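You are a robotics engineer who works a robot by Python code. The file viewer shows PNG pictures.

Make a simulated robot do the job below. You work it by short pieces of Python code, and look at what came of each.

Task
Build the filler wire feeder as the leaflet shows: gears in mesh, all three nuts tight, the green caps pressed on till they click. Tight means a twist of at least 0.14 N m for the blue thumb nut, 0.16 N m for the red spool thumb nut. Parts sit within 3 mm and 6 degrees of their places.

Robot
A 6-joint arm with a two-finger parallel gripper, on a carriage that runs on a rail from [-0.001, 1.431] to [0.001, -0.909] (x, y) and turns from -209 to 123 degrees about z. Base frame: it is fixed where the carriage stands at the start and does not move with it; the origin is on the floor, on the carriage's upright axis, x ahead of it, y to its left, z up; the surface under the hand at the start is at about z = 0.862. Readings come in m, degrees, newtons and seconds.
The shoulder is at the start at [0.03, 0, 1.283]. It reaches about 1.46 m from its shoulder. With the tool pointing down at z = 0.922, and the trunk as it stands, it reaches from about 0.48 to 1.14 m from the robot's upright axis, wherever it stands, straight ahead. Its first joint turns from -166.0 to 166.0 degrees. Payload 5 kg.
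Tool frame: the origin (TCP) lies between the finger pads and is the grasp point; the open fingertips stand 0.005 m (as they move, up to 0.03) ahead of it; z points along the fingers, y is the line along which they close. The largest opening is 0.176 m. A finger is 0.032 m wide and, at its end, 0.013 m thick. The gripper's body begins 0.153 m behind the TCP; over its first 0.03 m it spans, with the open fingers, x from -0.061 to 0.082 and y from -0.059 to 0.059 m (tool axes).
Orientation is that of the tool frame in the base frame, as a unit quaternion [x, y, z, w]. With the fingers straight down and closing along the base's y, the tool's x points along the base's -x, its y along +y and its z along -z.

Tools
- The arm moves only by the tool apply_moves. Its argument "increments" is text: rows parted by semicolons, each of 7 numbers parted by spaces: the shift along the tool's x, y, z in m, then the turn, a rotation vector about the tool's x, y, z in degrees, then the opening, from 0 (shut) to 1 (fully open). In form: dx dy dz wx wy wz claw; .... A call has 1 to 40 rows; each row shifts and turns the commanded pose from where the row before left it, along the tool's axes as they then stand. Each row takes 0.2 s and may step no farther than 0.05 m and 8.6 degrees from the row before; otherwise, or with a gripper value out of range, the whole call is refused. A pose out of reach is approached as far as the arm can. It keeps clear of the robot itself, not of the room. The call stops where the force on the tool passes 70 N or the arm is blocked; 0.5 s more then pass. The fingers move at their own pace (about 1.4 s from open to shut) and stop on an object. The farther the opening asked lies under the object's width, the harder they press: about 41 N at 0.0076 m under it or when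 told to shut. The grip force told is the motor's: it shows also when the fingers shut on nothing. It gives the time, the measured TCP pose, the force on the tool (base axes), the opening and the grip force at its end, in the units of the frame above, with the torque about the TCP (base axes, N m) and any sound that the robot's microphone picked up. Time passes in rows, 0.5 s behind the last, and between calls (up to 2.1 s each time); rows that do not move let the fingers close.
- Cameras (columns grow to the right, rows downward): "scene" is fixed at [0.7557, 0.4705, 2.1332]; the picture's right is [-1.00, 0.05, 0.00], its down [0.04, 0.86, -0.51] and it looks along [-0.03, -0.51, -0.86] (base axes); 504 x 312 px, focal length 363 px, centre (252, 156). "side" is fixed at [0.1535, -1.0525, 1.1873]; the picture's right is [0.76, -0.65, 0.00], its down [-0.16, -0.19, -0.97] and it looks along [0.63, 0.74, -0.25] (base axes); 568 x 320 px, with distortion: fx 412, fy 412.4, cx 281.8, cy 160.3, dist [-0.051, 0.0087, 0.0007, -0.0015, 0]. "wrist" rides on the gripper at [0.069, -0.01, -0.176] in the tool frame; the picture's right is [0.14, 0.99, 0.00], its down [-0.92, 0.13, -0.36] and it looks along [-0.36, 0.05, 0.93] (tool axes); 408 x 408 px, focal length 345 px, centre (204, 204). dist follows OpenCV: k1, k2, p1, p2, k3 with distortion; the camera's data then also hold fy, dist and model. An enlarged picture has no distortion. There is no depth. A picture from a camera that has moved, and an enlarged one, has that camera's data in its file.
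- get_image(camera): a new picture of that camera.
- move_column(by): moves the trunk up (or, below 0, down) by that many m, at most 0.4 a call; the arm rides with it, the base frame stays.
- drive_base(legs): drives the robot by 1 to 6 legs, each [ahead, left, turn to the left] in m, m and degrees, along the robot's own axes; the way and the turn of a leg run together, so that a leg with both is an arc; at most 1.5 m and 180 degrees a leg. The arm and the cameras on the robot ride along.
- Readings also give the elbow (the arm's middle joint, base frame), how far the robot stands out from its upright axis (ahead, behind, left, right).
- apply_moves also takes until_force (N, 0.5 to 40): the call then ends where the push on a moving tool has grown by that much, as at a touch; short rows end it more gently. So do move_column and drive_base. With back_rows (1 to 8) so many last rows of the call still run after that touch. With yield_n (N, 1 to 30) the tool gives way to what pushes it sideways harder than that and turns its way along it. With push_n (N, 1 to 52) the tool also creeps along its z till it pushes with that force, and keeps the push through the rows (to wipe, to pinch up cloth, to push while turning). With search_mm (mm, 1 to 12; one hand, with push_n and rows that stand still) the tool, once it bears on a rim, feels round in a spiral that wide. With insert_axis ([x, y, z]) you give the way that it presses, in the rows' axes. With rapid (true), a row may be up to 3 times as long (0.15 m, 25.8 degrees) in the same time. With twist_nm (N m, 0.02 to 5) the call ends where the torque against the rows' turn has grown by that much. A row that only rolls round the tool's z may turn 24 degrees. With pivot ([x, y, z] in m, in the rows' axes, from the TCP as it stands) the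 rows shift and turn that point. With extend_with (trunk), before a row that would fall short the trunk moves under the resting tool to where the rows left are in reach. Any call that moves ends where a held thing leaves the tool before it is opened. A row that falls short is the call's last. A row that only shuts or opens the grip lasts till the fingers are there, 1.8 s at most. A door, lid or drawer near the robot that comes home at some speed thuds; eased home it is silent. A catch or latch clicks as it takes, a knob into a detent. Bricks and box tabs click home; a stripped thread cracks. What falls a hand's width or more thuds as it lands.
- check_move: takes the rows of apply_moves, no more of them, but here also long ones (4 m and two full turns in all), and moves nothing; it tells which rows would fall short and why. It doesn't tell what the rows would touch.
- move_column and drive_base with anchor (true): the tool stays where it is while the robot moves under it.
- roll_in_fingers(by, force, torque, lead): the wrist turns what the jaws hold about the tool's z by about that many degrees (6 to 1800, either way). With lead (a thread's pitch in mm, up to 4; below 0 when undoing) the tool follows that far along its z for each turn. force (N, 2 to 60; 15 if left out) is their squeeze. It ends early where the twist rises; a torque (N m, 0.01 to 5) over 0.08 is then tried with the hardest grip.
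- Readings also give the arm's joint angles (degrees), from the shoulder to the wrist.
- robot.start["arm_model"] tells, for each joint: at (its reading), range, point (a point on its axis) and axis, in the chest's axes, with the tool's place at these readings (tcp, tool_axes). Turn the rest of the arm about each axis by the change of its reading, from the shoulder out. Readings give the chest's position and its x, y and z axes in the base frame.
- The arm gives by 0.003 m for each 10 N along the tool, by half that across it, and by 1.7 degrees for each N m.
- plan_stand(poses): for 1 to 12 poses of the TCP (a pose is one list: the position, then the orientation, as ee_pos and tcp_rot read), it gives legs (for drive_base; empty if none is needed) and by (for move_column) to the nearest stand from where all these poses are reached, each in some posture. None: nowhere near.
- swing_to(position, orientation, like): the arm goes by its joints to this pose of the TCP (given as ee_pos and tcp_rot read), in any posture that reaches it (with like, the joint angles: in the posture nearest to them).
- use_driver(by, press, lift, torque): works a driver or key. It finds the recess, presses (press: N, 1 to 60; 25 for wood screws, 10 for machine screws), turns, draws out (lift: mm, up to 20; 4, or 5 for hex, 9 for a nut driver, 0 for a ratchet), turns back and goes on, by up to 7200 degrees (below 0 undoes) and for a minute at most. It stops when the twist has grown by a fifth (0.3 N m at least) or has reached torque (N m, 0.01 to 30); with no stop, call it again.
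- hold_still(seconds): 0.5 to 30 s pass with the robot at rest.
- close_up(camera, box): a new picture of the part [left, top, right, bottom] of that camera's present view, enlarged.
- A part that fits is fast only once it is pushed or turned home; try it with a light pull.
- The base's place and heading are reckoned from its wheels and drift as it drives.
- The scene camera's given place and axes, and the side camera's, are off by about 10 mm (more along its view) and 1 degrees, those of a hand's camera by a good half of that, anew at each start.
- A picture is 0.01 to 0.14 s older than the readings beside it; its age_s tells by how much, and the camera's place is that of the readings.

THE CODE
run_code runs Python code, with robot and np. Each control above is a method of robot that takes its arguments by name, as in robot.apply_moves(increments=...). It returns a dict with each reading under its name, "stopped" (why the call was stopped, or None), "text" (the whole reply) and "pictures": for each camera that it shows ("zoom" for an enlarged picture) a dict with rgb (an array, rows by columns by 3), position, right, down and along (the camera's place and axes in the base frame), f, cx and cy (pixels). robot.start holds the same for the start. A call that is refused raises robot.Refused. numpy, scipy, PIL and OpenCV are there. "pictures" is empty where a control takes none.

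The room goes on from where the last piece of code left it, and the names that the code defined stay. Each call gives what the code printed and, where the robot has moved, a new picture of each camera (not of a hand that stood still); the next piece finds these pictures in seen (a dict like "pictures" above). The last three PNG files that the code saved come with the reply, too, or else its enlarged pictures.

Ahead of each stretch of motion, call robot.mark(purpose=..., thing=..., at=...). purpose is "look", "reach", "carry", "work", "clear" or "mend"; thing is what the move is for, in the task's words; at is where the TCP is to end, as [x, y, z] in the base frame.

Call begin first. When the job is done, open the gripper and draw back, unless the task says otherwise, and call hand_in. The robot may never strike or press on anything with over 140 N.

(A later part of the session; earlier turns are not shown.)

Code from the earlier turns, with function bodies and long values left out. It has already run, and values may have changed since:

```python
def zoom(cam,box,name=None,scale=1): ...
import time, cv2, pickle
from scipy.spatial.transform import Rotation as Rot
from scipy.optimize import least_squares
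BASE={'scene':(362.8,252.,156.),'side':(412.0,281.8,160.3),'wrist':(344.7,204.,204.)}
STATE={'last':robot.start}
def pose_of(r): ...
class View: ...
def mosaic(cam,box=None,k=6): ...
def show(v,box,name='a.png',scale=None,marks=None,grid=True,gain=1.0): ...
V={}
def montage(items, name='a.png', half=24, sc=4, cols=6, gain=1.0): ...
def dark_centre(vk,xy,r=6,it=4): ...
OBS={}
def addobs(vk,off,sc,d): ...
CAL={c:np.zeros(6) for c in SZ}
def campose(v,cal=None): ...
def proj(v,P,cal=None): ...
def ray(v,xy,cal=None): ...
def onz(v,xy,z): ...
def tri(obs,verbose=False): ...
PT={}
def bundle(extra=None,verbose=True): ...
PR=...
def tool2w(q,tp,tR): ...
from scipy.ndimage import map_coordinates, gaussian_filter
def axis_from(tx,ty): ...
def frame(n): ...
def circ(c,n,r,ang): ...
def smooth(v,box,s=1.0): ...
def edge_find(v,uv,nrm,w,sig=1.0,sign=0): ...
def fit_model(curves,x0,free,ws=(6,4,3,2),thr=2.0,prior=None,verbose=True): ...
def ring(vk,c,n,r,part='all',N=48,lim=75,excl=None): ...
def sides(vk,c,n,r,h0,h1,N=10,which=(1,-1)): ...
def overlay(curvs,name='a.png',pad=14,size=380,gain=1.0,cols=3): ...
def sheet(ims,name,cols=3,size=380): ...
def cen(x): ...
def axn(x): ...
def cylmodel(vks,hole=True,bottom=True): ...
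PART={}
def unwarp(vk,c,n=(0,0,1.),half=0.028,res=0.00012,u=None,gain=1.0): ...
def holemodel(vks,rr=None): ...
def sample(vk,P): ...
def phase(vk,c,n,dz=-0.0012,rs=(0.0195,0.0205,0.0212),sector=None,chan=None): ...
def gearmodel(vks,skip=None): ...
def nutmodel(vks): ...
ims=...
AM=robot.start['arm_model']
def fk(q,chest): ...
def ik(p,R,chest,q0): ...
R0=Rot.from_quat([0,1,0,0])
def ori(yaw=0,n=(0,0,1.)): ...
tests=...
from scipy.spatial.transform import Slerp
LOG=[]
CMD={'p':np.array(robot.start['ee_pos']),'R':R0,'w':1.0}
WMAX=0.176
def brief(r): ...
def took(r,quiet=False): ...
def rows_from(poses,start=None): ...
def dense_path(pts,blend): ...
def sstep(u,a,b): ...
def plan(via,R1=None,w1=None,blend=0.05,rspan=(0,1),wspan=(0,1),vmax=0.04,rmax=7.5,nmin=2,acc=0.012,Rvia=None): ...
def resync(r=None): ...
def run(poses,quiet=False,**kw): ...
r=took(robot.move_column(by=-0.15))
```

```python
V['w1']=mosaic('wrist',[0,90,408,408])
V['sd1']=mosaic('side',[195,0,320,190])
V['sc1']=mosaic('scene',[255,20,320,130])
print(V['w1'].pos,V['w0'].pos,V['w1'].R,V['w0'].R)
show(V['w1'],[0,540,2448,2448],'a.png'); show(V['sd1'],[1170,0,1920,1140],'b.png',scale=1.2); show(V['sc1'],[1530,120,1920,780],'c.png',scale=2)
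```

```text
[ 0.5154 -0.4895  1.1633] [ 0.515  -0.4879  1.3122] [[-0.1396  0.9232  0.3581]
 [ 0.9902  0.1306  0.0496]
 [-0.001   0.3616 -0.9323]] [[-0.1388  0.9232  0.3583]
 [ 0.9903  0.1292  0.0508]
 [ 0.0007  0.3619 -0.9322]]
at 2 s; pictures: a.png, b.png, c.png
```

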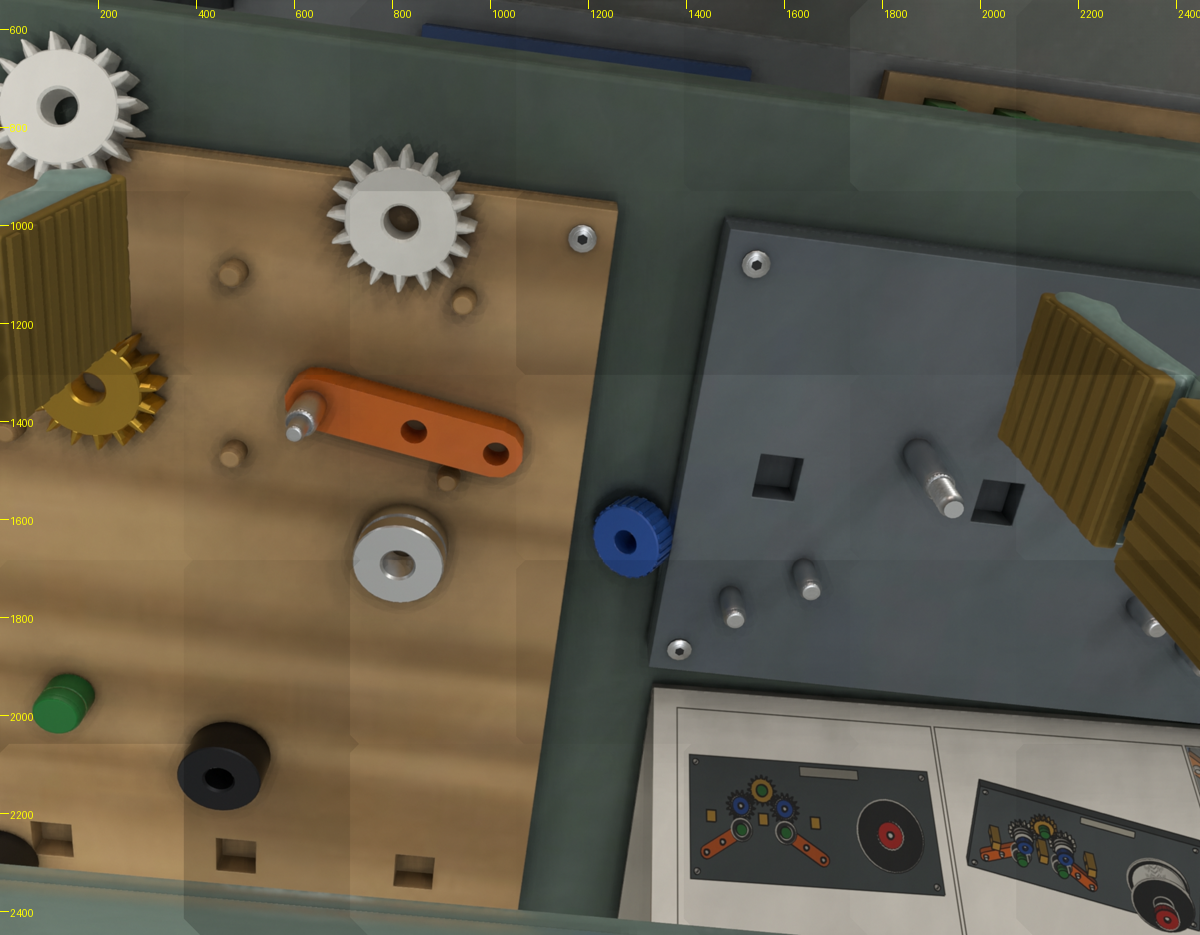

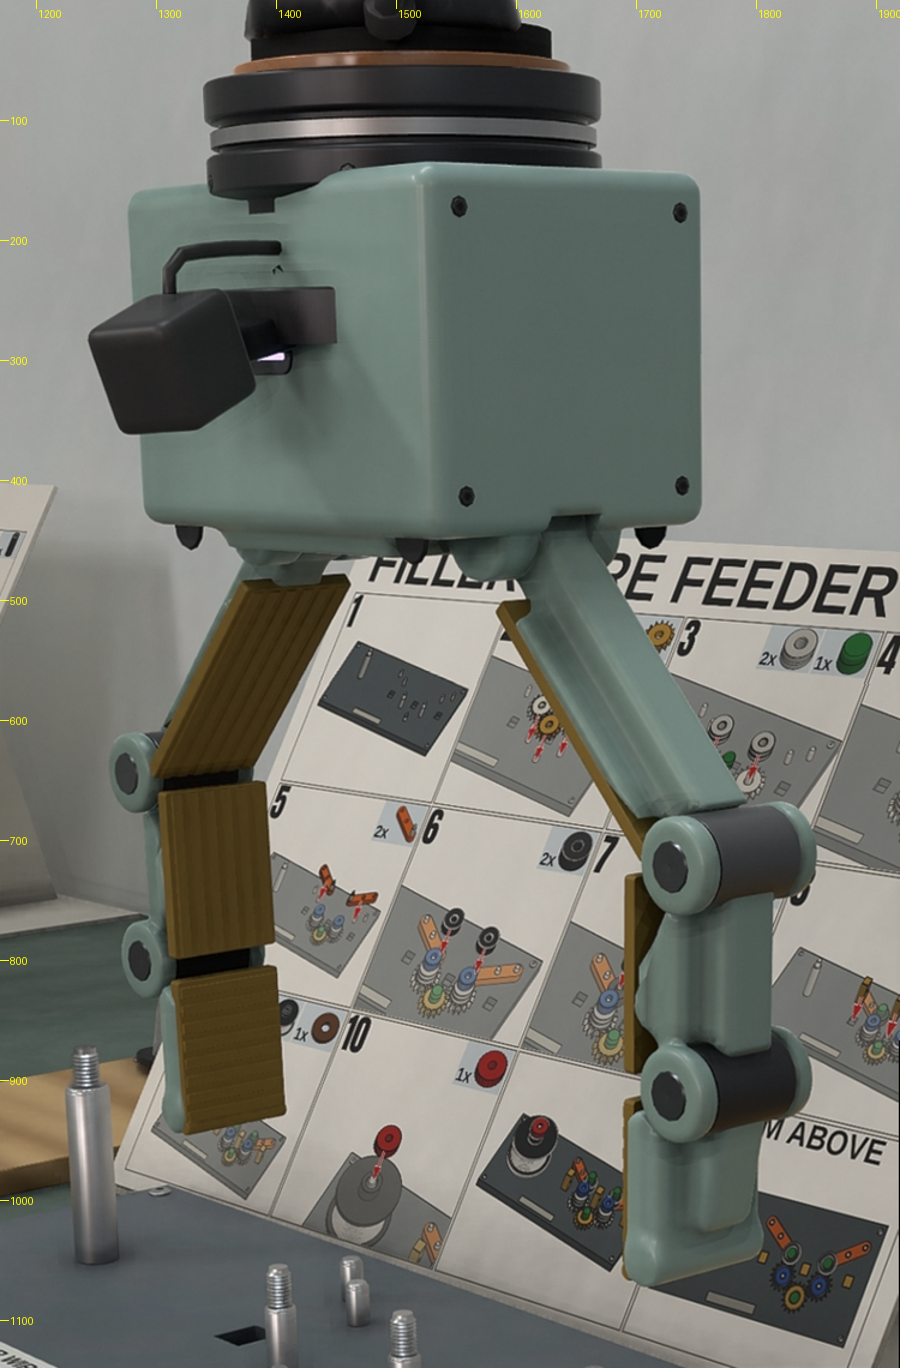

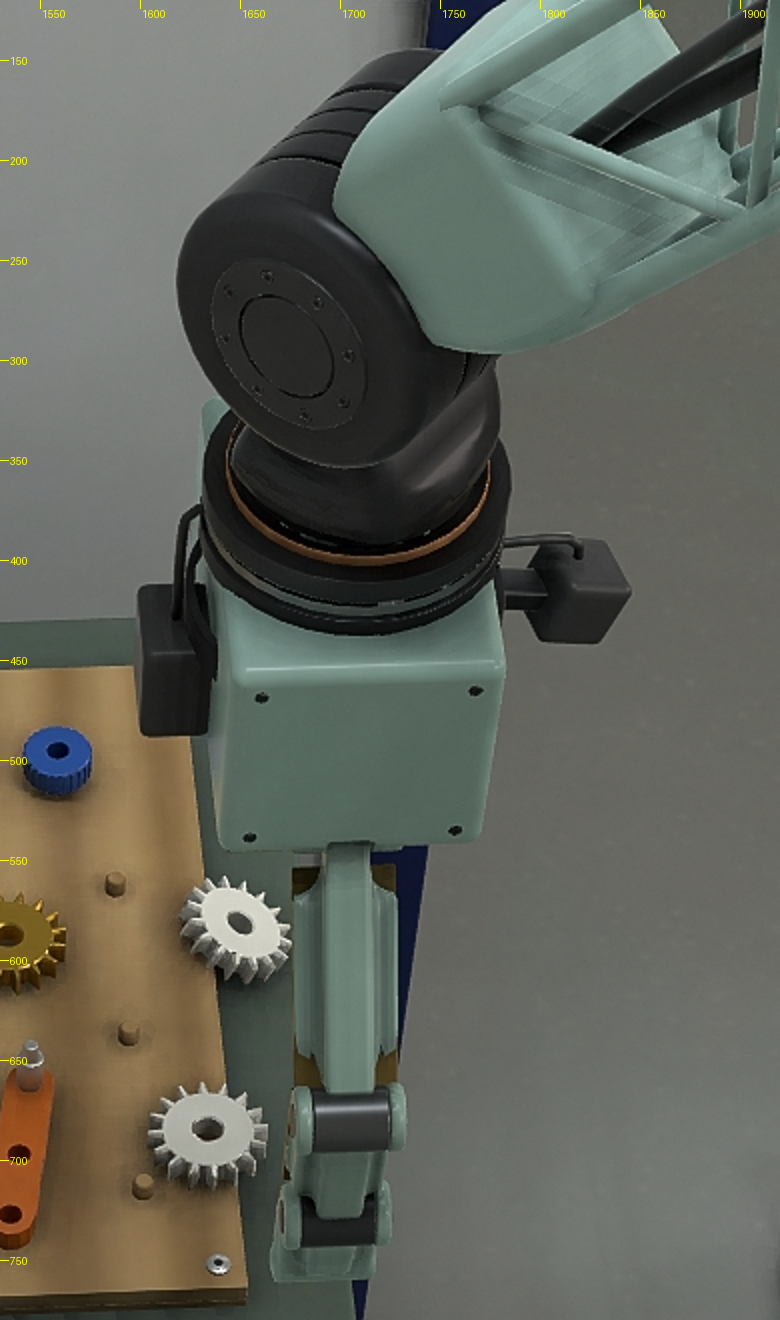

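```python
STOP={}
def new_stop(k,r=None):
    r=r or STATE['last']; p,R=pose_of(r)
    STOP[k]=dict(pr=p,Rr=R,p=p.copy(),R=R,w=r['width'],cmd=(CMD['p'].copy(),CMD['R']),q=r['joint angles'],off=OFF.copy(),grp=GRP[0])
    STOP[k]['p']=p+OFF
    return STOP[k]
OFF=np.zeros(3); GRP=[0]
new_stop(0,robot.start); new_stop(1)
for vk in('w0','sd0g','sc0g'): V[vk].stop=0
for vk in('w1','sd1','sc1'): V[vk].stop=1
# nominal mount
Ms=[(STOP[i]['Rr'].inv().apply(V[vk].pos-STOP[i]['pr']),STOP[i]['Rr'].inv()*Rot.from_matrix(V[vk].R)) for i,vk in((0,'w0'),(1,'w1'))]
M0p=np.mean([m[0] for m in Ms],0); M0R=Rot.concatenate([m[1] for m in Ms]).mean(); print(M0p,M0R.as_matrix().T)
def campose(v,cal=None,st=None):
    c=(cal or CAL)[v.cam]
    if v.cam=='wrist':
        s=st or STOP[v.stop]; Rt=s['R'].as_matrix(); Rm=M0R.as_matrix()
        return s['p']+Rt@(M0p+Rm@c[3:]),Rt@Rm@Rot.from_rotvec(c[:3]).as_matrix()
    return v.pos+v.R@c[3:],v.R@Rot.from_rotvec(c[:3]).as_matrix()
def pj(v,P,p,R):
    q=(np.asarray(P,float)-p)@R
    return np.stack([v.cx+v.f*q[...,0]/q[...,2],v.cy+v.f*q[...,1]/q[...,2]],-1)
TG=dict(sa=0.033,sb=0.057,sz1=-0.226,sz2=-0.157,kx=0.0175,ky=0.012,kz1=-0.082,kz2=-0.040,hw=0.016)
# tool-fixed features: ('s',sx,sy,level) body screws ; ('k',sx,sy,level) knuckle caps ; ('t',sx,sy) pad tip corners
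def toolpt(f,g,s):
    if f[0]=='s': return np.array([f[1]*g['sa'],f[2]*g['sb'],g['sz%d'%f[3]]])
    if f[0]=='k': return np.array([f[1]*g['kx'],f[2]*(s['half']+g['ky'])+s['ym'],s['tip']+g['kz%d'%f[3]]])
    if f[0]=='t': return np.array([f[1]*g['hw'],f[2]*s['half']+s['ym'],s['tip']])
TOBS=[]
def addt(vk,off,sc,d,refine=0):
    for f,(x,y) in d.items():
        xy=(off[0]+x/sc,off[1]+y/sc)
        if refine: xy=dark_centre(vk,xy,refine)
        TOBS.append((vk,f,np.array(xy)))
addt('sd1',(1170,0),1.2,{('s',1,-1,1):(459,206),('s',-1,-1,1):(681,212),('s',1,-1,2):(466,496),('s',-1,-1,2):(682,485)},14)
addt('sc1',(1530,120),2,{('s',-1,1,1):(262,697),('s',1,1,1):(476,691),('s',-1,1,2):(250,837),('s',1,1,2):(455,831)},7)
addt('sc0g',(1520,0),1.7,{('s',-1,1,1):(269,449),('s',1,1,1):(472,443),('s',-1,1,2):(257,596),('s',1,1,2):(450,590)},7)
addt('sd1',(1170,0),1.2,{('k',1,1,1):(127,773),('k',1,1,2):(139,958),('k',1,-1,1):(671,867),('k',1,-1,2):(670,1101)})
addt('sd0g',(1150,0),1.7,{('k',1,1,1):(165,254),('k',1,1,2):(185,545),('k',1,-1,1):(972,171),('k',1,-1,2):(969,541)})
montage([(str(f),vk,xy) for vk,f,xy in TOBS],'a.png',half=32,sc=3,cols=7)
montage([('',vk,xy) for vk,xy in [('w0',(2140,1138)),('w0',(2037,1432)),('w0',(253,905)),('w0',(268,1222)),('sd1',(1326,944)),('sd1',(1408,928)),('sd1',(1694,1066)),('sd0g',(1301,473)),('sd0g',(1388,468)),('sd0g',(1682,502)),('sc0g',(1658,388))]],'b.png',half=40,sc=4,cols=4,gain=1.5)
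```

```text
[ 0.0702 -0.0087 -0.1765] [[ 0.1373  0.9905  0.0002]
 [-0.9235  0.128  -0.3617]
 [-0.3583  0.0495  0.9323]]
at 2 s; pictures: a.png, b.png
```

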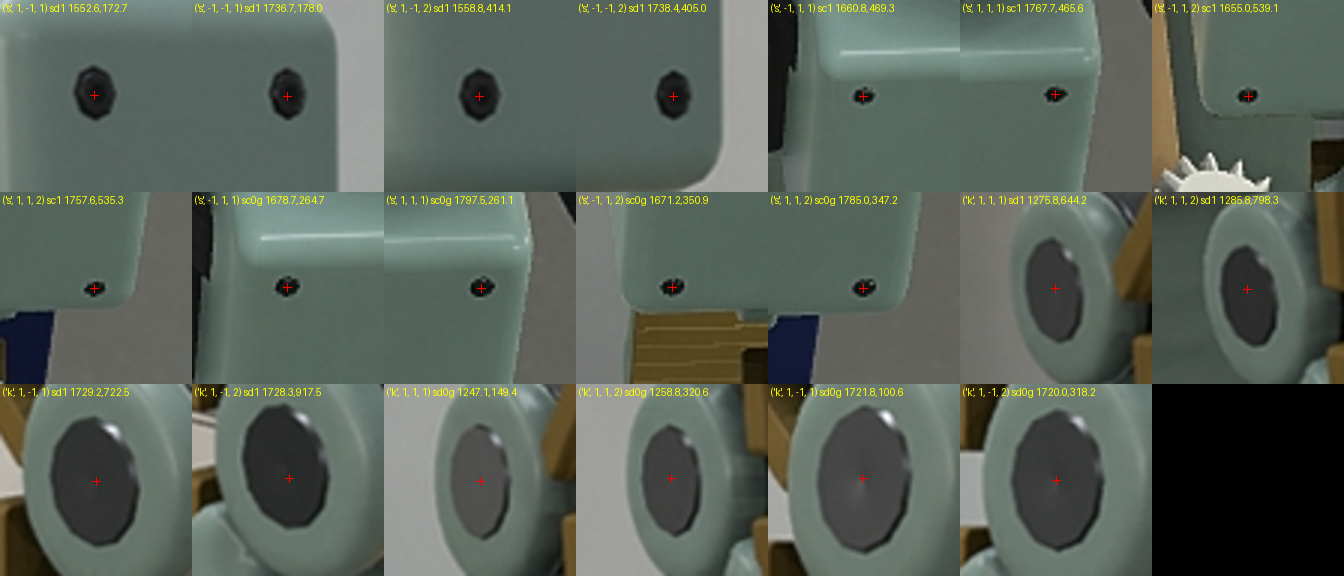

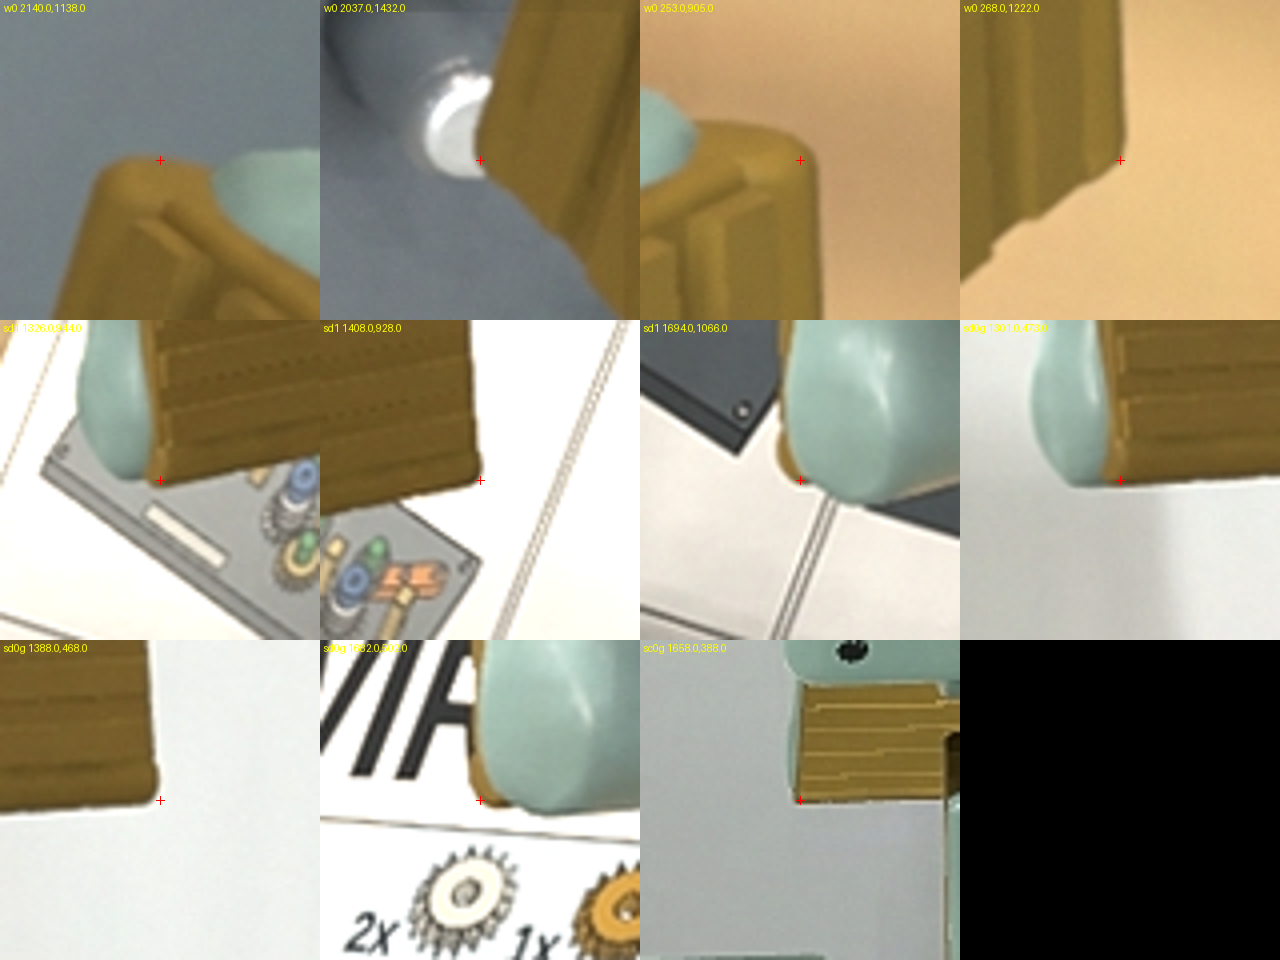

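```python
for vk,f,xy in [('w0',('t',1,1),(2127,1136)),('w0',('t',-1,1),(2033,1430)),('w0',('t',1,-1),(257.5,899)),('w0',('t',-1,-1),(270,1222)),
 ('sd1',('t',1,1),(1327.5,946)),('sd1',('t',-1,1),(1408.7,928.3)),('sd1',('t',1,-1),(1689,1067)),('sd0g',('t',1,1),(1302.5,473.8)),('sd0g',('t',-1,1),(1388,468.5)),('sd0g',('t',1,-1),(1679.5,503.5)),('sc0g',('t',-1,-1),(1657,388.5))]:
    TOBS.append((vk,f,np.array(xy,float)))
for s in STOP.values(): s.update(half=0.088,tip=0.005,ym=0.0)
ZU=np.array([0,0,1.])
def shift_fit(vk,curves,ws,sign=0,scale=False):
    """2D shift (px) that lays the projected curves on the picture's edges"""
    P=np.concatenate([c[0] for c in curves]); T=np.concatenate([c[1] for c in curves])
    uv=proj(vk,P); tt=proj(vk,P+1e-4*T)-uv; tt/=np.linalg.norm(tt,axis=1)[:,None]; nr=np.stack([tt[:,1],-tt[:,0]],1)
    H,W=V[vk].rgb.shape[:2]
    if uv.min()<12 or uv[:,0].max()>W-12 or uv[:,1].max()>H-12: return None
    A=np.c_[nr,np.ones(len(nr))] if scale else nr
    z=np.zeros(A.shape[1])
    for w in ws:
        cur=uv+z[:2]+(nr*z[2] if scale else 0)
        e,st=edge_find(V[vk],cur,nr,w,sign=sign); wt=np.clip(st/2.0-1,0,1)
        if wt.sum()<0.5*len(wt): return None
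        b=((e-uv)*nr).sum(1)
        s=least_squares(lambda z:(A@z-b)*wt,z,loss='cauchy',f_scale=max(0.5,w/5)); z=s.x
    inl=np.mean((np.abs(A@z-b)<1.0)&(wt>0.5))
    return z,inl
def seg(a,b,N=10,m=0.15):
    a=np.asarray(a,float);b=np.asarray(b,float); t=np.linspace(m,1-m,N)[:,None]
    return a+(b-a)*t,np.tile((b-a)/np.linalg.norm(b-a),(N,1))
LM={}
for n in['P1','P2','P3','P4','T1','T2','T3','T4','U1','U2']: LM[n]=('screw',)
for n,r in[('SR',.0029),('SL',.0029),('SP',.0038),('SI',.0021),('A1',.0026),('A2',.0026),('B1',.0026),('B2',.0026)]: LM[n]=('tip',r)
def detect(vk,n,w=8):
    P=PT[n]; kind=LM[n]; uv=proj(vk,P); v=V[vk]; H,W=v.rgb.shape[:2]
    if not(20<uv[0]<W-20 and 20<uv[1]<H-20) or v.rgb[int(uv[1]),int(uv[0])].sum()==0: return None
    ang=np.linspace(0,2*np.pi,36,endpoint=False)
    r=0.00145 if kind[0]=='screw' else kind[1]
    # walking anticlockwise seen from above: normal found by sign test
    c=(circ(P,ZU,r,ang),circ([0,0,0],ZU,1,ang+np.pi/2))
    u0=proj(vk,c[0]); t0=proj(vk,c[0]+1e-4*c[1])-u0; outw=np.sign(((u0-uv)*np.stack([t0[:,1],-t0[:,0]],1)).sum())
    sg=outw*(1 if kind[0] in('screw','hole') else -1)
    o=shift_fit(vk,[c],(w,max(3,w/2),3,2),sign=sg,scale=True)
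    if o is None: return None
    z,inl=o
    if inl<(0.6 if kind[0]=='screw' else 0.6): return None
    return uv+z[:2],inl,z[2]*outw
def detect_all(vk,w=8,names=None,store=True):
    out={}
    for n in (names or LM):
        d=detect(vk,n,w)
        if d is not None:
            out[n]=d
            if store: OBS.setdefault(n,{})[vk]=tuple(d[0])
    print(vk,{n:(np.round(d[0]-proj(vk,PT[n]),1).tolist(),round(d[1],2),round(d[2],1)) for n,d in out.items()})
    return out
d=detect_all('w0',4,store=False); d=detect_all('w1',14)
montage([(n,'w1',x[0]) for n,x in d.items()],'a.png',half=40,sc=2,cols=7)
```

```text
w0 {'P1': ([-2.7, -0.3], np.float64(1.0), np.float64(0.3)), 'P2': ([-2.6, 0.3], np.float64(1.0), np.float64(0.3)), 'T1': ([-3.3, -0.2], np.float64(1.0), np.float64(0.3)), 'T2': ([-2.7, 0.9], np.float64(1.0), np.float64(0.1)), 'SR': ([-2.2, 0.4], np.float64(1.0), np.float64(0.5)), 'SL': ([-1.9, 0.6], np.float64(1.0), np.float64(0.4)), 'SI': ([-2.2, -0.6], np.float64(1.0), np.float64(0.9)), 'A1': ([-2.1, 0.0], np.float64(0.94), np.float64(1.8)), 'A2': ([-1.8, 0.1], np.float64(0.94), np.float64(1.9))}
w1 {'P1': ([-3.4, 5.9], np.float64(1.0), np.float64(0.7)), 'P2': ([-3.3, 4.6], np.float64(1.0), np.float64(0.6)), 'T1': ([-4.2, 6.1], np.float64(1.0), np.float64(0.7)), 'SR': ([-3.4, 6.3], np.float64(1.0), np.float64(0.6)), 'A1': ([-3.1, 4.7], np.float64(0.92), np.float64(2.5)), 'A2': ([-2.5, 4.7], np.float64(0.94), np.float64(2.5)), 'B1': ([-3.6, 3.7], np.float64(0.75), np.float64(2.5))}
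at 2 s; pictures: a.png
```

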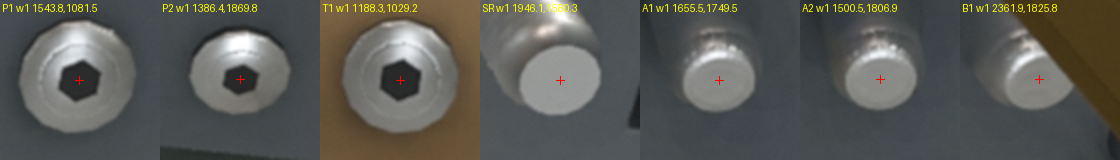

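```python
for n in('A1','A2','B1','B2'): LM[n]=('tip',0.003)
LM['SI']=('tip',0.0023)
OBS['B1'].pop('w1')
PYAW=np.radians(0.18)
def rect(c,hx,hy,yaw,N=8,m=0.15):
    u=np.array([np.cos(yaw),np.sin(yaw),0]); w=np.array([-np.sin(yaw),np.cos(yaw),0])
    C=[c+hx*u-hy*w,c+hx*u+hy*w,c-hx*u+hy*w,c-hx*u-hy*w]
    ss=[seg(C[i],C[(i+1)%4],N,m) for i in range(4)]
    return np.concatenate([s[0] for s in ss]),np.concatenate([s[1] for s in ss])
def detect(vk,n,w=8):
    P=PT[n]; kind=LM[n]; uv=proj(vk,P); v=V[vk]; H,W=v.rgb.shape[:2]
    if not(20<uv[0]<W-20 and 20<uv[1]<H-20) or v.rgb[int(uv[1]),int(uv[0])].sum()==0: return None
    ang=np.linspace(0,2*np.pi,36,endpoint=False)
    if kind[0]=='rect': c=rect(P,kind[1],kind[2],PYAW)
    else:
        r=0.0015 if kind[0]=='screw' else kind[1]
        c=(circ(P,ZU,r,ang),circ([0,0,0],ZU,1,ang+np.pi/2))
    u0=proj(vk,c[0]); t0=proj(vk,c[0]+1e-4*c[1])-u0; outw=np.sign(((u0-uv)*np.stack([t0[:,1],-t0[:,0]],1)).sum())
    sg=outw*(1 if kind[0] in('screw','hole','rect') else -1)
    o=shift_fit(vk,[c],(w,max(3,w/2),3,2),sign=sg,scale=True)
    if o is None: return None
    z,inl=o
    if inl<0.8 or abs(z[2])>2.5: return None
    return uv+z[:2],round(float(inl),2),round(float(z[2]*outw),1)
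for h in('H1','H2'): PT[h]=np.mean([PT[h+k] for k in'abcd'],0); LM[h]=('rect',0.00843,0.00745)
PT['H3']=(PT['H3a']+PT['H3c'])/2; LM['H3']=LM['H1']
for n,xy in [('X1',(383,1786)),('X2',(662,1815)),('X3',(934,1843))]:
    PT[n]=onz('w0',xy,0.8555); LM[n]=('rect',0.0088,0.0078)
for n,xy in [('g1',(355,843)),('g2',(693,888)),('g3',(1023,932)),('g4',(359,1125)),('g5',(683,1164)),('g6',(995,1203))]:
    PT[n]=onz('w0',xy,0.8625); LM[n]=('tip',0.0028)
for vk in('w0','w1'): d=detect_all(vk,12)
for vk in('sc0',): d=detect_all(vk,3,names=['H1','H2','H3','X1','X2','X3'])
for vk in('sd0',): d=detect_all(vk,3,names=['H1','X1','X2','X3'])
print({n:PT[n] for n in LM if n[0] in 'Xg'})
montage([(n,vk,OBS[n][vk]) for n in OBS if n[0] in 'Xg' or n in('H1','H2','H3') for vk in OBS[n]],'a.png',half=50,sc=2,cols=7)
```

```text
w0 {'P1': ([-2.7, -0.3], 1.0, 0.0), 'P2': ([-2.6, 0.3], 1.0, 0.1), 'T1': ([-3.3, -0.2], 1.0, 0.0), 'T2': ([-2.7, 0.9], 1.0, -0.0), 'SR': ([-2.2, 0.4], 1.0, 0.5), 'SL': ([-1.9, 0.6], 1.0, 0.4), 'SI': ([-2.2, -0.6], 1.0, 0.0), 'A1': ([-2.1, 0.1], 0.94, 0.2), 'A2': ([-1.8, 0.2], 0.94, 0.3), 'H1': ([-2.9, 0.3], 1.0, 0.3), 'H2': ([-2.2, -0.3], 1.0, 0.3), 'X1': ([-0.4, 0.9], 0.94, 0.8), 'X2': ([-0.3, 0.9], 1.0, 1.0), 'X3': ([-0.6, 0.8], 1.0, 1.0), 'g1': ([-3.9, 3.8], 0.97, 0.6), 'g2': ([-1.0, 2.5], 1.0, 1.0), 'g3': ([-0.7, 1.0], 1.0, 0.8), 'g4': ([-1.6, 1.2], 1.0, 0.3), 'g5': ([-1.7, 1.7], 1.0, 0.8), 'g6': ([0.4, 0.4], 1.0, 0.4)}
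w1 {'P1': ([-3.4, 5.9], 1.0, 0.4), 'P2': ([-3.3, 4.6], 1.0, 0.4), 'T1': ([-4.2, 6.1], 1.0, 0.4), 'SR': ([-3.4, 6.3], 1.0, 0.6), 'A1': ([-3.1, 4.7], 0.94, 0.3), 'A2': ([-2.5, 4.9], 0.92, 0.3), 'H1': ([-3.8, 5.5], 1.0, 0.3), 'H2': ([-3.5, 4.5], 1.0, 0.3), 'X2': ([0.6, 4.6], 0.97, 1.2), 'X3': ([-0.1, 4.1], 1.0, 1.2), 'g3': ([-0.6, 8.1], 1.0, 1.1), 'g5': ([-2.1, 8.8], 1.0, 1.2), 'g6': ([1.0, 6.3], 1.0, 0.4)}
sc0 {'H1': ([-0.1, -0.0], 1.0, -0.0), 'H2': ([0.1, 0.1], 1.0, 0.1), 'H3': ([-0.0, 0.3], 1.0, 0.0), 'X1': ([0.7, 1.5], 0.94, 0.2), 'X2': ([0.6, 1.2], 1.0, 0.3)}
sd0 {'H1': ([0.1, 0.1], 1.0, -0.1), 'X1': ([-4.1, 0.1], 0.97, 0.3), 'X2': ([-3.0, -0.2], 1.0, 0.3), 'X3': ([-1.8, -0.1], 1.0, 0.3)}
{'X1': array([ 0.887 , -0.6637,  0.8555]), 'X2': array([ 0.8866, -0.5893,  0.8555]), 'X3': array([ 0.8862, -0.5157,  0.8555]), 'g1': array([ 0.6298, -0.6637,  0.8625]), 'g2': array([ 0.6299, -0.5897,  0.8625]), 'g3': array([ 0.6301, -0.5161,  0.8625]), 'g4': array([ 0.6959, -0.664 ,  0.8625]), 'g5': array([ 0.6956, -0.5893,  0.8625]), 'g6': array([ 0.6956, -0.5162,  0.8625])}
at 2 s; pictures: a.png
```

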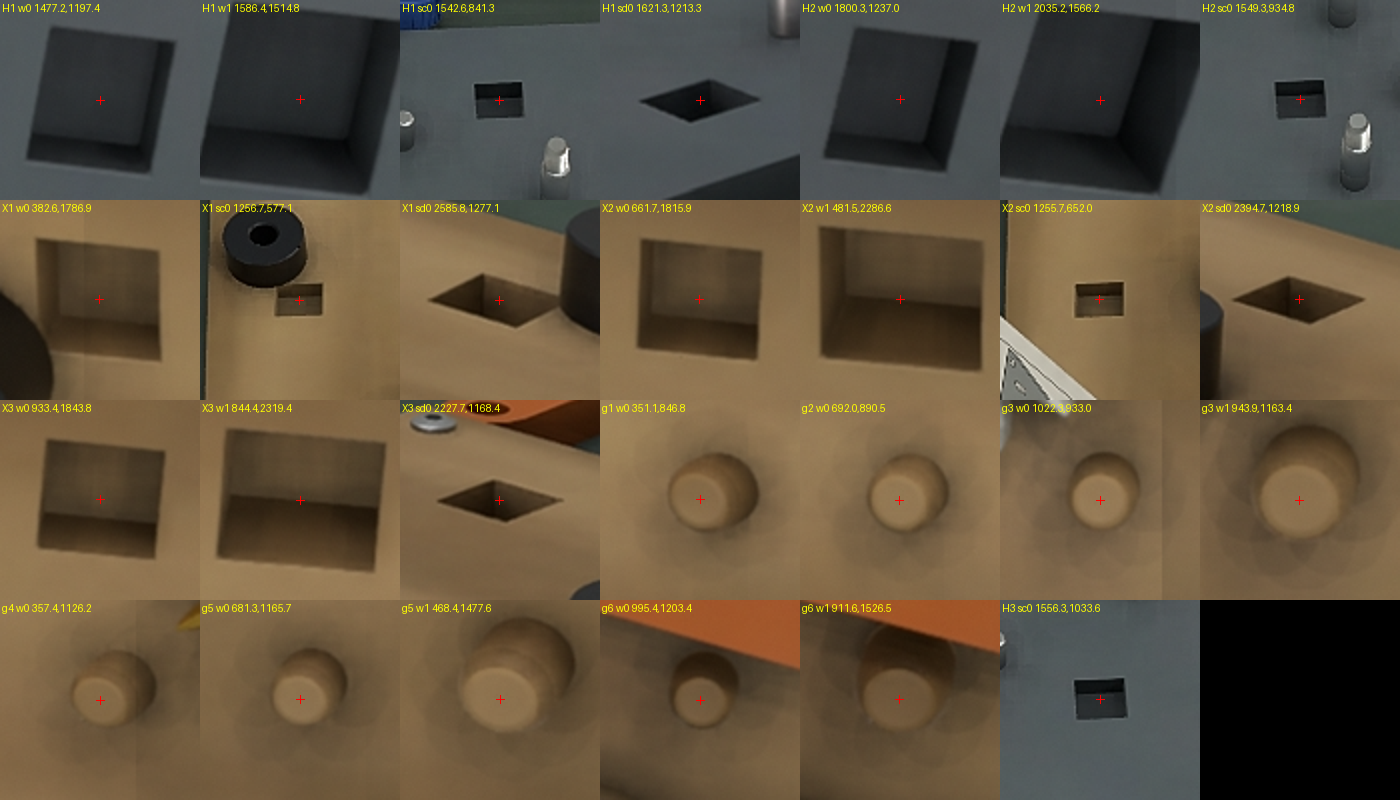

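```python
for n in LM:
    if n[0]=='g': LM[n]=('tip',0.0026)
    if n[0]=='X': LM[n]=('rect',0.009,0.008)
for vk in('w0','w1'): d=detect_all(vk,8,names=[n for n in LM if n[0]=='g'])
LEVEL=[['P1','P2','P3','P4'],['T1','T2','T3','T4','U1','U2'],['H1','H2','H3','H1a','H1b','H1c','H1d','H2a','H2b','H2c','H2d','H3a','H3b','H3c'],['X1','X2','X3'],['g1','g2','g3','g4','g5','g6'],['A1','A2','B1','B2'],['SR','SL']]
GOFF={0:np.zeros(6)}
def sigma(n,vk):
    s=0.5 if V[vk].cam!='wrist' else 0.6
    if n[0]=='g': s*=2
    return s
def bundle(verbose=True,stops=None,fixmap=False):
    stops=list(STOP) if stops is None else stops
    def ok(vk): return V[vk].cam!='wrist' or V[vk].stop in stops
    names=[n for n in OBS if n in PT and any(ok(vk) for vk in OBS[n])]
    cams=list(CAL); gk=list(TG)
    byv={}
    for n in names:
        for vk,xy in OBS[n].items():
            if ok(vk): byv.setdefault(vk,[]).append((names.index(n),xy,sigma(n,vk)))
    byv={vk:(np.array([a[0] for a in l]),np.array([a[1] for a in l]),np.array([a[2] for a in l])) for vk,l in byv.items()}
    tob=[o for o in TOBS if V[o[0]].stop in stops]
    grps=sorted({STOP[k]['grp'] for k in stops}-{0})
    xs=[np.concatenate([CAL[c] for c in cams]),np.array([PT[n] for n in names]).ravel(),np.array([TG[k] for k in gk])]
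    for k in stops:
        s=STOP[k]; xs.append(np.r_[s['p']-s['pr'],(s['R']*s['Rr'].inv()).as_rotvec(),s['half'],s['tip'],s['ym']])
    for g in grps: xs.append(GOFF[g])
    x0=np.concatenate(xs); nP=len(names); i0=18+3*nP+len(gk)
    def un(x):
        cal={c:x[6*i:6*i+6] for i,c in enumerate(cams)}; P=x[18:18+3*nP].reshape(-1,3); g=dict(zip(gk,x[18+3*nP:i0]))
        S={}
        for j,k in enumerate(stops):
            z=x[i0+9*j:i0+9*j+9]; s=STOP[k]
            S[k]=dict(p=s['pr']+z[:3],R=Rot.from_rotvec(z[3:6])*s['Rr'],half=z[6],tip=z[7],ym=z[8],z=z)
        G={0:np.zeros(6)}; j0=i0+9*len(stops)
        for j,gg in enumerate(grps): G[gg]=x[j0+6*j:j0+6*j+6]
        return cal,P,g,S,G
    lev=[[names.index(n) for n in L if n in names] for L in LEVEL]
    def res(x,parts=False):
        cal,P,g,S,G=un(x); r=[]; cp={}
        def cam(vk):
            if vk not in cp: v=V[vk]; cp[vk]=campose(v,cal,S.get(getattr(v,'stop',None)))
            return cp[vk]
        for vk,(ii,xy,sg) in byv.items(): r.append(((pj(V[vk],P[ii],*cam(vk))-xy)/sg[:,None]).ravel())
        Rm={k:S[k]['R'].as_matrix() for k in S}
        for vk,f,xy in tob:
            k=V[vk].stop; s=S[k]; e=pj(V[vk],s['p']+Rm[k]@toolpt(f,g,s),*cam(vk))-xy
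            r.append(e/({'s':0.4,'k':0.7,'t':1.5}[f[0]]*(2 if V[vk].cam=='wrist' else 1)))
        for c in cams:
            s=0.55 if c=='wrist' else 1
            r.append(cal[c][:3]/np.radians(0.7*s)); r.append(cal[c][3:]/(np.array([.007,.007,.012])*s))
        for L in lev:
            if L: z=P[L,2]; r.append((z-z.mean())/0.00007)
        for k in stops:
            z=S[k]['z']; s=STOP[k]; go=G[s['grp']]
            r.append((z[:3]-go[:3]-np.cross(go[3:],s['pr']-[0.68,-0.4,0.9]))/0.0006); r.append((z[3:6]-go[3:])/np.radians(0.1))
            r.append([(z[6]-s['w']/2)/0.001,(z[7]-tipz(s['w']))/TIPSIG,z[8]/0.0005])
        for gg in grps: r.append(G[gg]/np.array([.01,.01,.0002,1e-4,1e-4,.02]))
        return np.concatenate(r)
    s=least_squares(res,x0,x_scale=1e-3,loss='soft_l1',f_scale=2,max_nfev=15)
    cal,P,g,S,G=un(s.x); CAL.update(cal); PT.update(dict(zip(names,P))); TG.update(g); GOFF.update(G)
    for k in stops: STOP[k].update({a:S[k][a] for a in('p','R','half','tip','ym')})
    if verbose:
        print('cost',s.cost,len(s.fun))
        for c in cams: print(c,np.degrees(cal[c][:3]),cal[c][3:]*1000)
        print({k:round(v*1000,2) for k,v in TG.items()})
        for k in stops: z=S[k]['z']; print('stop',k,'true-read',np.round(z[:3]*1000,2),np.round(np.degrees(z[3:6]),2),'true-cmd',np.round((STOP[k]['p']-STOP[k]['cmd'][0])*1000,2),np.round(np.degrees((STOP[k]['R']*STOP[k]['cmd'][1].inv()).as_rotvec()),2),'w',STOP[k]['w'],'2half,tip,ym',np.round(z[6:]*[2000,1000,1000],2))
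        for n in names:
            for vk,xy in OBS[n].items():
                if ok(vk):
                    e=proj(vk,PT[n])-xy
                    if np.abs(e).max()>1.3: print('  big',n,vk,np.round(e,1))
        for vk,f,xy in tob:
            st=STOP[V[vk].stop]; e=proj(vk,st['p']+st['R'].apply(toolpt(f,TG,st)))-xy
            if np.abs(e).max()>1.3: print('  big',f,vk,np.round(e,1))
def tipz(w): return 0.005
TIPSIG=0.02
t=time.time(); bundle(); print(time.time()-t)
print({n:np.round(PT[n]*1000,1).tolist() for n in LM})
```

```text
w0 {'g1': ([-3.9, 3.8], 0.97, 1.5), 'g2': ([-1.0, 2.5], 1.0, 1.9), 'g3': ([-0.7, 1.0], 1.0, 1.7), 'g4': ([-1.6, 1.2], 1.0, 1.1), 'g5': ([-1.7, 1.7], 1.0, 1.7), 'g6': ([0.4, 0.4], 1.0, 1.2)}
w1 {'g3': ([-0.6, 8.1], 1.0, 2.4), 'g5': ([-2.1, 8.8], 1.0, 2.3), 'g6': ([1.0, 6.3], 1.0, 1.6)}
cost 533.4367210846489 347
scene [ 1.1478  0.0628 -0.2699] [ 7.1085 -2.2482  0.1895]
side [-0.6134  0.1831  0.7983] [-0.1254 10.6775  1.8838]
wrist [-0.2643  0.0855  0.3883] [ 1.5848  3.2121 -3.2395]
{'sa': np.float64(31.29), 'sb': np.float64(58.38), 'sz1': np.float64(-220.07), 'sz2': np.float64(-163.66), 'kx': np.float64(17.07), 'ky': np.float64(17.57), 'kz1': np.float64(-86.71), 'kz2': np.float64(-40.59), 'hw': np.float64(16.02)}
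stop 0 true-read [-0.07 -0.81  0.45] [ 0.02 -0.01  0.01] true-cmd [ -0.57  -0.01 150.55] [ 0.02 -0.01  0.01] w 0.176 2half,tip,ym [176.81   5.06  -0.55]
stop 1 true-read [-0.92 -0.95  0.44] [0.02 0.03 0.03] true-cmd [-0.92 -0.95  0.44] [0.02 0.03 0.03] w 0.176 2half,tip,ym [180.32   4.32  -0.55]
  big X1 sd0 [ 1.6 -0.3]
  big ('s', 1, -1, 1) sd1 [-0.9  5.4]
  big ('s', -1, -1, 1) sd1 [-0.3  5.2]
  big ('s', 1, -1, 2) sd1 [-1.2 -5.9]
  big ('s', -1, -1, 2) sd1 [-0.4 -5.3]
  big ('s', -1, 1, 2) sc1 [-0.1 -2.9]
  big ('s', 1, 1, 2) sc1 [ 0.8 -2.8]
  big ('s', -1, 1, 1) sc0g [-0.7  1.3]
  big ('s', -1, 1, 2) sc0g [-0.3 -2.6]
  big ('s', 1, 1, 2) sc0g [ 0.6 -2.8]
  big ('k', 1, 1, 1) sd1 [ 1.1 11.9]
  big ('k', 1, -1, 1) sd1 [ 2.1 15.4]
  big ('k', 1, -1, 2) sd1 [ 4.3 -3.5]
  big ('k', 1, 1, 1) sd0g [ 4.7 13.5]
  big ('k', 1, 1, 2) sd0g [1.7 0. ]
  big ('k', 1, -1, 1) sd0g [-2.6 19. ]
  big ('t', 1, 1) w0 [3.7 3.7]
  big ('t', -1, 1) w0 [5.3 7.7]
  big ('t', 1, -1) w0 [-14.3   0.7]
  big ('t', -1, -1) w0 [-13.4   3.3]
  big ('t', 1, 1) sd1 [ -3.6 -16.3]
  big ('t', -1, 1) sd1 [ -2.7 -15.1]
  big ('t', 1, -1) sd1 [  3.8 -18.4]
  big ('t', 1, 1) sd0g [ -0.9 -16.5]
  big ('t', -1, 1) sd0g [  0.4 -16.3]
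  big ('t', 1, -1) sd0g [ -0.  -19.9]
  big ('t', -1, -1) sc0g [ 0.  -3.6]
1.0985569953918457
{'P1': [605.0, -425.1, 861.5], 'P2': [755.7, -425.0, 861.5], 'P3': [604.1, -74.1, 861.5], 'P4': [754.6, -73.7, 861.5], 'T1': [605.1, -480.6, 857.6], 'T2': [911.3, -480.0, 857.6], 'T3': [605.8, -771.4, 857.6], 'T4': [912.1, -770.9, 857.6], 'U1': [603.9, 26.3, 857.6], 'U2': [603.7, 146.7, 857.6], 'SR': [663.7, -357.5, 897.6], 'SL': [663.5, -291.3, 897.6], 'SP': [689.5, -134.6, 937.9], 'SI': [639.7, -324.7, 877.4], 'A1': [714.8, -386.7, 874.8], 'A2': [729.8, -410.5, 874.8], 'B1': [714.5, -262.8, 874.8], 'B2': [729.3, -238.9, 874.8], 'H1': [680.2, -402.9, 859.4], 'H2': [679.9, -324.6, 859.4], 'H3': [679.8, -246.4, 859.4], 'X1': [886.7, -663.0, 855.6], 'X2': [886.4, -588.6, 855.6], 'X3': [886.0, -515.3, 855.6], 'g1': [630.2, -664.0, 862.6], 'g2': [630.2, -589.4, 862.6], 'g3': [630.3, -515.8, 862.6], 'g4': [695.9, -663.9, 862.6], 'g5': [696.0, -589.3, 862.6], 'g6': [695.6, -515.7, 862.6]}
at 2 s; pictures: none, as the robot has not moved
```

```python
import inspect
_ls=least_squares
def least_squares(fun,x0,**kw):
    if kw.get('loss')=='soft_l1':
        x0=_ls(fun,x0,x_scale=kw.get('x_scale',1.0),max_nfev=12).x
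    return _ls(fun,x0,**kw)
STOP[0]['cmd']=(STOP[0]['pr'],R0)
bundle()
print({n:np.round(PT[n]*1000,1).tolist() for n in LM})
```

```text
cost 39.728382145139555 347
scene [ 1.1373  0.0386 -0.3423] [ 7.9141 -3.2697  0.4475]
side [-0.618   0.0545  0.7982] [1.2451 7.8726 4.0494]
wrist [-0.5806  0.3367  0.3624] [ 0.3306  1.8417 -3.781 ]
{'sa': np.float64(31.0), 'sb': np.float64(59.1), 'sz1': np.float64(-223.65), 'sz2': np.float64(-164.66), 'kx': np.float64(17.2), 'ky': np.float64(18.44), 'kz1': np.float64(-95.57), 'kz2': np.float64(-45.38), 'hw': np.float64(15.99)}
stop 0 true-read [ 0.21 -0.26 -0.2 ] [ 0.02  0.02 -0.01] true-cmd [ 0.21 -0.26 -0.2 ] [0.02 0.02 0.1 ] w 0.176 2half,tip,ym [177.15   7.06  -0.34]
stop 1 true-read [-0.16  0.29  0.24] [ 0.05 -0.02 -0.01] true-cmd [-0.16  0.29  0.24] [ 0.05 -0.02 -0.01] w 0.176 2half,tip,ym [177.74   6.81  -0.34]
  big ('k', 1, 1, 2) sd1 [-0.8  1.3]
  big ('k', 1, -1, 2) sd1 [ 1.4 -2.1]
  big ('k', 1, -1, 1) sd0g [-1.5 -0. ]
  big ('k', 1, -1, 2) sd0g [2.2 0.2]
  big ('t', -1, -1) w0 [ 0.4 -2.2]
{'P1': [605.4, -424.1, 864.3], 'P2': [755.7, -423.6, 864.4], 'P3': [603.8, -73.9, 864.4], 'P4': [754.0, -73.2, 864.3], 'T1': [605.6, -479.2, 860.4], 'T2': [911.1, -478.2, 860.4], 'T3': [606.8, -769.8, 860.4], 'T4': [912.2, -768.6, 860.4], 'U1': [603.4, 26.3, 860.4], 'U2': [603.1, 146.5, 860.4], 'SR': [663.7, -356.9, 900.3], 'SL': [663.5, -290.8, 900.3], 'SP': [689.2, -134.1, 940.6], 'SI': [639.8, -324.0, 880.2], 'A1': [714.8, -385.6, 877.6], 'A2': [729.7, -409.4, 877.6], 'B1': [714.3, -262.0, 877.5], 'B2': [729.1, -238.1, 877.5], 'H1': [680.3, -401.8, 862.3], 'H2': [680.1, -323.8, 862.3], 'H3': [679.6, -245.6, 862.3], 'X1': [886.5, -660.6, 858.2], 'X2': [886.2, -586.5, 858.2], 'X3': [886.0, -513.4, 858.2], 'g1': [631.0, -661.3, 865.2], 'g2':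 [630.8, -587.2, 865.2], 'g3': [630.6, -514.2, 865.2], 'g4': [696.1, -661.1, 865.2], 'g5': [695.9, -587.0, 865.2], 'g6': [695.6, -514.0, 865.2]}
at 2 s; pictures: none, as the robot has not moved
```

```python
def refit_all(verbose=False):
    for n in list(PART):
        if n in DONE: continue
        x=dict(PART[n]); X=tri(POBS[n]); x.update(zip('xyz',X))
        if verbose: print(n,end=' ')
        PART[n]=fit_model(PMOD[n][0],x,PMOD[n][1],ws=(3,2,2),verbose=verbose)
        POBS[n]={vk:proj(vk,cen(PART[n])) for vk in POBS[n]}
DONE=set(); POBS={}; PMOD={}
for n in PART:
    d=cen(PART[n])-PT[n]; X=tri(PR[n])+d; POBS[n]={vk:proj(vk,X) for vk in PR[n]}
    vks=list(PR[n])
    if n[0] in 'RK': PART[n]['h']=0.014; PMOD[n]=(cylmodel(vks,True),['x','y','z','r','rh'])
    elif n[0]=='C': PMOD[n]=(cylmodel(vks,False),['x','y','z','r','h'])
    elif n=='W2': PMOD[n]=(gearmodel(vks),['x','y','z','r','rh','tx','ty'])
    elif n in('W1','G'): PART[n].update(tx=0,ty=0); PMOD[n]=(gearmodel(vks),['x','y','z','r','rh'])
    elif n=='N1': PMOD[n]=(nutmodel(['sc0','sd0']),['x','y','z','r','rh'])
    elif n=='N2': PMOD[n]=(nutmodel(vks),['x','y','z','r','rh','tx','ty'])
refit_all(True)
ph=phase('w0',cen(PART['G']),ZU,chan=(.5,.5,-1))[0]; print('phase',ph)
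yawG=ph+11.25+67.5
g=cen(PART['G']); hov=np.array([g[0],g[1],0.928])
ps=plan([g*[1,1,0]+[-0.01,0.015,0.965],hov],ori(yawG),0.058/WMAX,blend=0.06,wspan=(0,0.8))
print(len(ps),yawG)
print(robot.check_move(increments='; '.join(rows_from(ps)))['text'])
r=run(ps); new_stop(2)
```

```text
R1 {'x': 725.69, 'y': -527.5, 'z': 872.41, 'r': 15.54, 'h': 14.0, 'rh': 5.92, 'tx': 0.0, 'ty': 0.0} mad px 0.26
R2 {'x': 976.72, 'y': -595.22, 'z': 860.16, 'r': 15.6, 'h': 14.0, 'rh': 6.01, 'tx': 0.0, 'ty': 0.0} mad px 0.23
K1 {'x': 831.04, 'y': -588.72, 'z': 872.45, 'r': 15.44, 'h': 14.0, 'rh': 6.01, 'tx': 0.0, 'ty': 0.0} mad px 0.21
K2 {'x': 899.34, 'y': -682.07, 'z': 872.34, 'r': 15.39, 'h': 14.0, 'rh': 6.0, 'tx': 0.0, 'ty': 0.0} mad px 0.23
C1 {'x': 809.05, 'y': -648.55, 'z': 870.5, 'r': 8.75, 'h': 12.11, 'rh': 0.0, 'tx': 0.0, 'ty': 0.0} mad px 0.25
C2 {'x': 826.1, 'y': -734.09, 'z': 870.47, 'r': 8.8, 'h': 12.03, 'rh': 0.0, 'tx': 0.0, 'ty': 0.0} mad px 0.2
C3 {'x': 1099.38, 'y': -631.1, 'z': 858.91, 'r': 8.65, 'h': 12.87, 'rh': 0.0, 'tx': 0.0, 'ty': 0.0} mad px 0.21
W1 {'x': 605.43, 'y': -534.83, 'z': 867.98, 'r': 17.19, 'rh': 5.39, 'tx': 0.0, 'ty': 0.0, 'yaw': 1.21} mad px 0.22
G {'x': 674.11, 'y': -631.63, 'z': 868.22, 'r': 17.11, 'rh': 5.88, 'tx': 0.0, 'ty': 0.0, 'yaw': 6.53} mad px 0.31
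W2 {'x': 584.72, 'y': -637.53, 'z': 863.94, 'r': 17.2, 'rh': 5.5, 'tx': -23.71, 'ty': 0.13, 'yaw': -9.26} mad px 0.19
N1 {'x': 650.39, 'y': -719.68, 'z': 874.16, 'r': 13.48, 'rh': 4.3, 'tx': 0.0, 'ty': 0.0} mad px 0.17
N2 {'x': 711.53, 'y': -450.24, 'z': 864.29, 'r': 13.3, 'rh': 4.34, 'tx': -4.29, 'ty': -31.54} mad px 0.2
phase 6.576873349706688
14 85.32687334970669
every row is in reach
stopped: None | time_s: 5.7 | ee_pos: [0.6737, -0.6295, 0.9295] | tcp_rot: [-0.676, 0.737, 0.001, 0.001] | force: [1.1, 0.8, 0.6] | wrist_torque: [0.02, 0.06, -0.02] | width: 0.058 | grasp_force: 0.0 | joint angles: [44.4, 48.2, 0.0, 82.3, 0.1, 49.6, -129.6] | chest [0.0004, 0.0005, 1.1329]
   >> joints allow a turn about the tool's z of: [300.0, -40.0]
   meas-cmd mm [-0.41  2.13  1.5 ] deg [ 0.16 -0.01 -0.27]
at 6 s; pictures: scene, wrist, side
```

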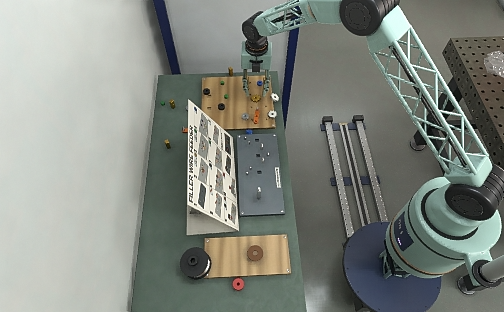

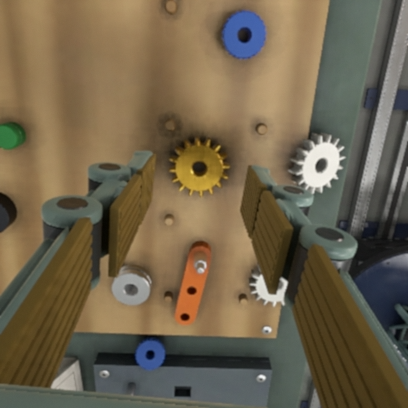

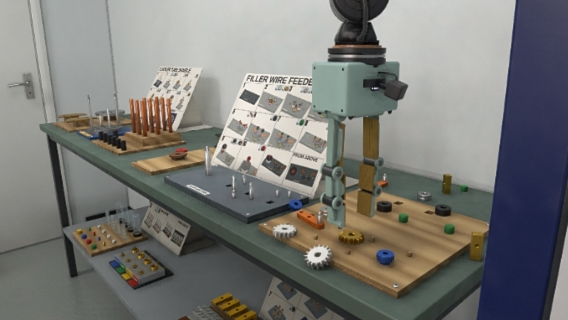

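```python
def box_for(cam,P,pad=6):
    v=V['sc0'] if cam=='scene' else V['sd0']
    uv=proj(v,np.asarray(P))/6
    if cam=='side':
        f,cx,cy=BASE['side']; q=(uv-[cx,cy])/f; r2=(q**2).sum(1)[:,None]; uv=q*(1-0.051*r2+0.0087*r2**2)*f+[cx,cy]
    return [uv[:,0].min()-pad,uv[:,1].min()-pad,uv[:,0].max()+pad,uv[:,1].max()+pad]
def snap(k,wbox=None,side=True,scene=True,body=True):
    s=STOP[k]
    V[f'w{k}']=mosaic('wrist',wbox); V[f'w{k}'].stop=k
    h=s['w']/2+0.03
    pts=[[x,y,z] for x in(-.03,.03) for y in(-h,h) for z in(0.075,-0.075)]
    if body: pts+=[[x,y,-0.235] for x in(-.04,.04) for y in(-.06,.06)]
    P=s['p']+s['R'].apply(pts)
    if side: V[f'sd{k}']=mosaic('side',box_for('side',P,3)); V[f'sd{k}'].stop=k
    if scene: V[f'sc{k}']=mosaic('scene',box_for('scene',P,2)); V[f'sc{k}'].stop=k
    v=V[f'w{k}']; Rt=Rot.from_matrix(v.R)*M0R.inv(); pt=v.pos-Rt.apply([0.069,-0.01,-0.176])
    print('pose by wrist picture minus ee reading',np.round((pt-s['pr'])*1000,2),np.round(np.degrees((Rt*s['Rr'].inv()).as_rotvec()),2),'minus cmd',np.round((pt-s['cmd'][0])*1000,2))
    s['pw']=pt; s['Rw']=Rt
t=time.time(); snap(2); print(time.time()-t)
STOP[2].update(half=0.029,tip=0.032,ym=0.)
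def tfeat(k,vk):
    s=STOP[k]; out=[]
    cp,_=campose(V[vk]); q=s['R'].inv().apply(cp-s['p'])
    if V[vk].cam!='wrist':
        sy=int(np.sign(q[1]))
        if abs(q[1])/np.linalg.norm(q)>0.2: out+=[('s',sx,sy,l) for sx in(1,-1) for l in(1,2)]
    sx=int(np.sign(q[0]))
    if abs(q[0])/np.linalg.norm(q)>0.3: out+=[('k',sx,sy,l) for sy in(1,-1) for l in(1,2)]
    out+=[('t',sx,sy) for sx in(1,-1) for sy in(1,-1)]
    return out
def tproj(vk,f):
    s=STOP[V[vk].stop]; return proj(vk,s['p']+s['R'].apply(toolpt(f,TG,s)))
def showt(vk,name,scale=None,gain=1.2,pad=60):
    uv=np.array([tproj(vk,f) for f in tfeat(V[vk].stop,vk)])
    show(V[vk],list(uv.min(0)-pad)+list(uv.max(0)+pad),name,scale,marks=[u for u in uv],gain=gain)
showt('w2','a.png'); showt('sd2','b.png'); showt('sc2','c.png')
```

```text
pose by wrist picture minus ee reading [-2.47 -1.06 -1.25] [ 0.05 -0.01  0.08] minus cmd [-2.88  1.07  0.25]
41.46038246154785
at 6 s; pictures: a.png, b.png, c.png
```

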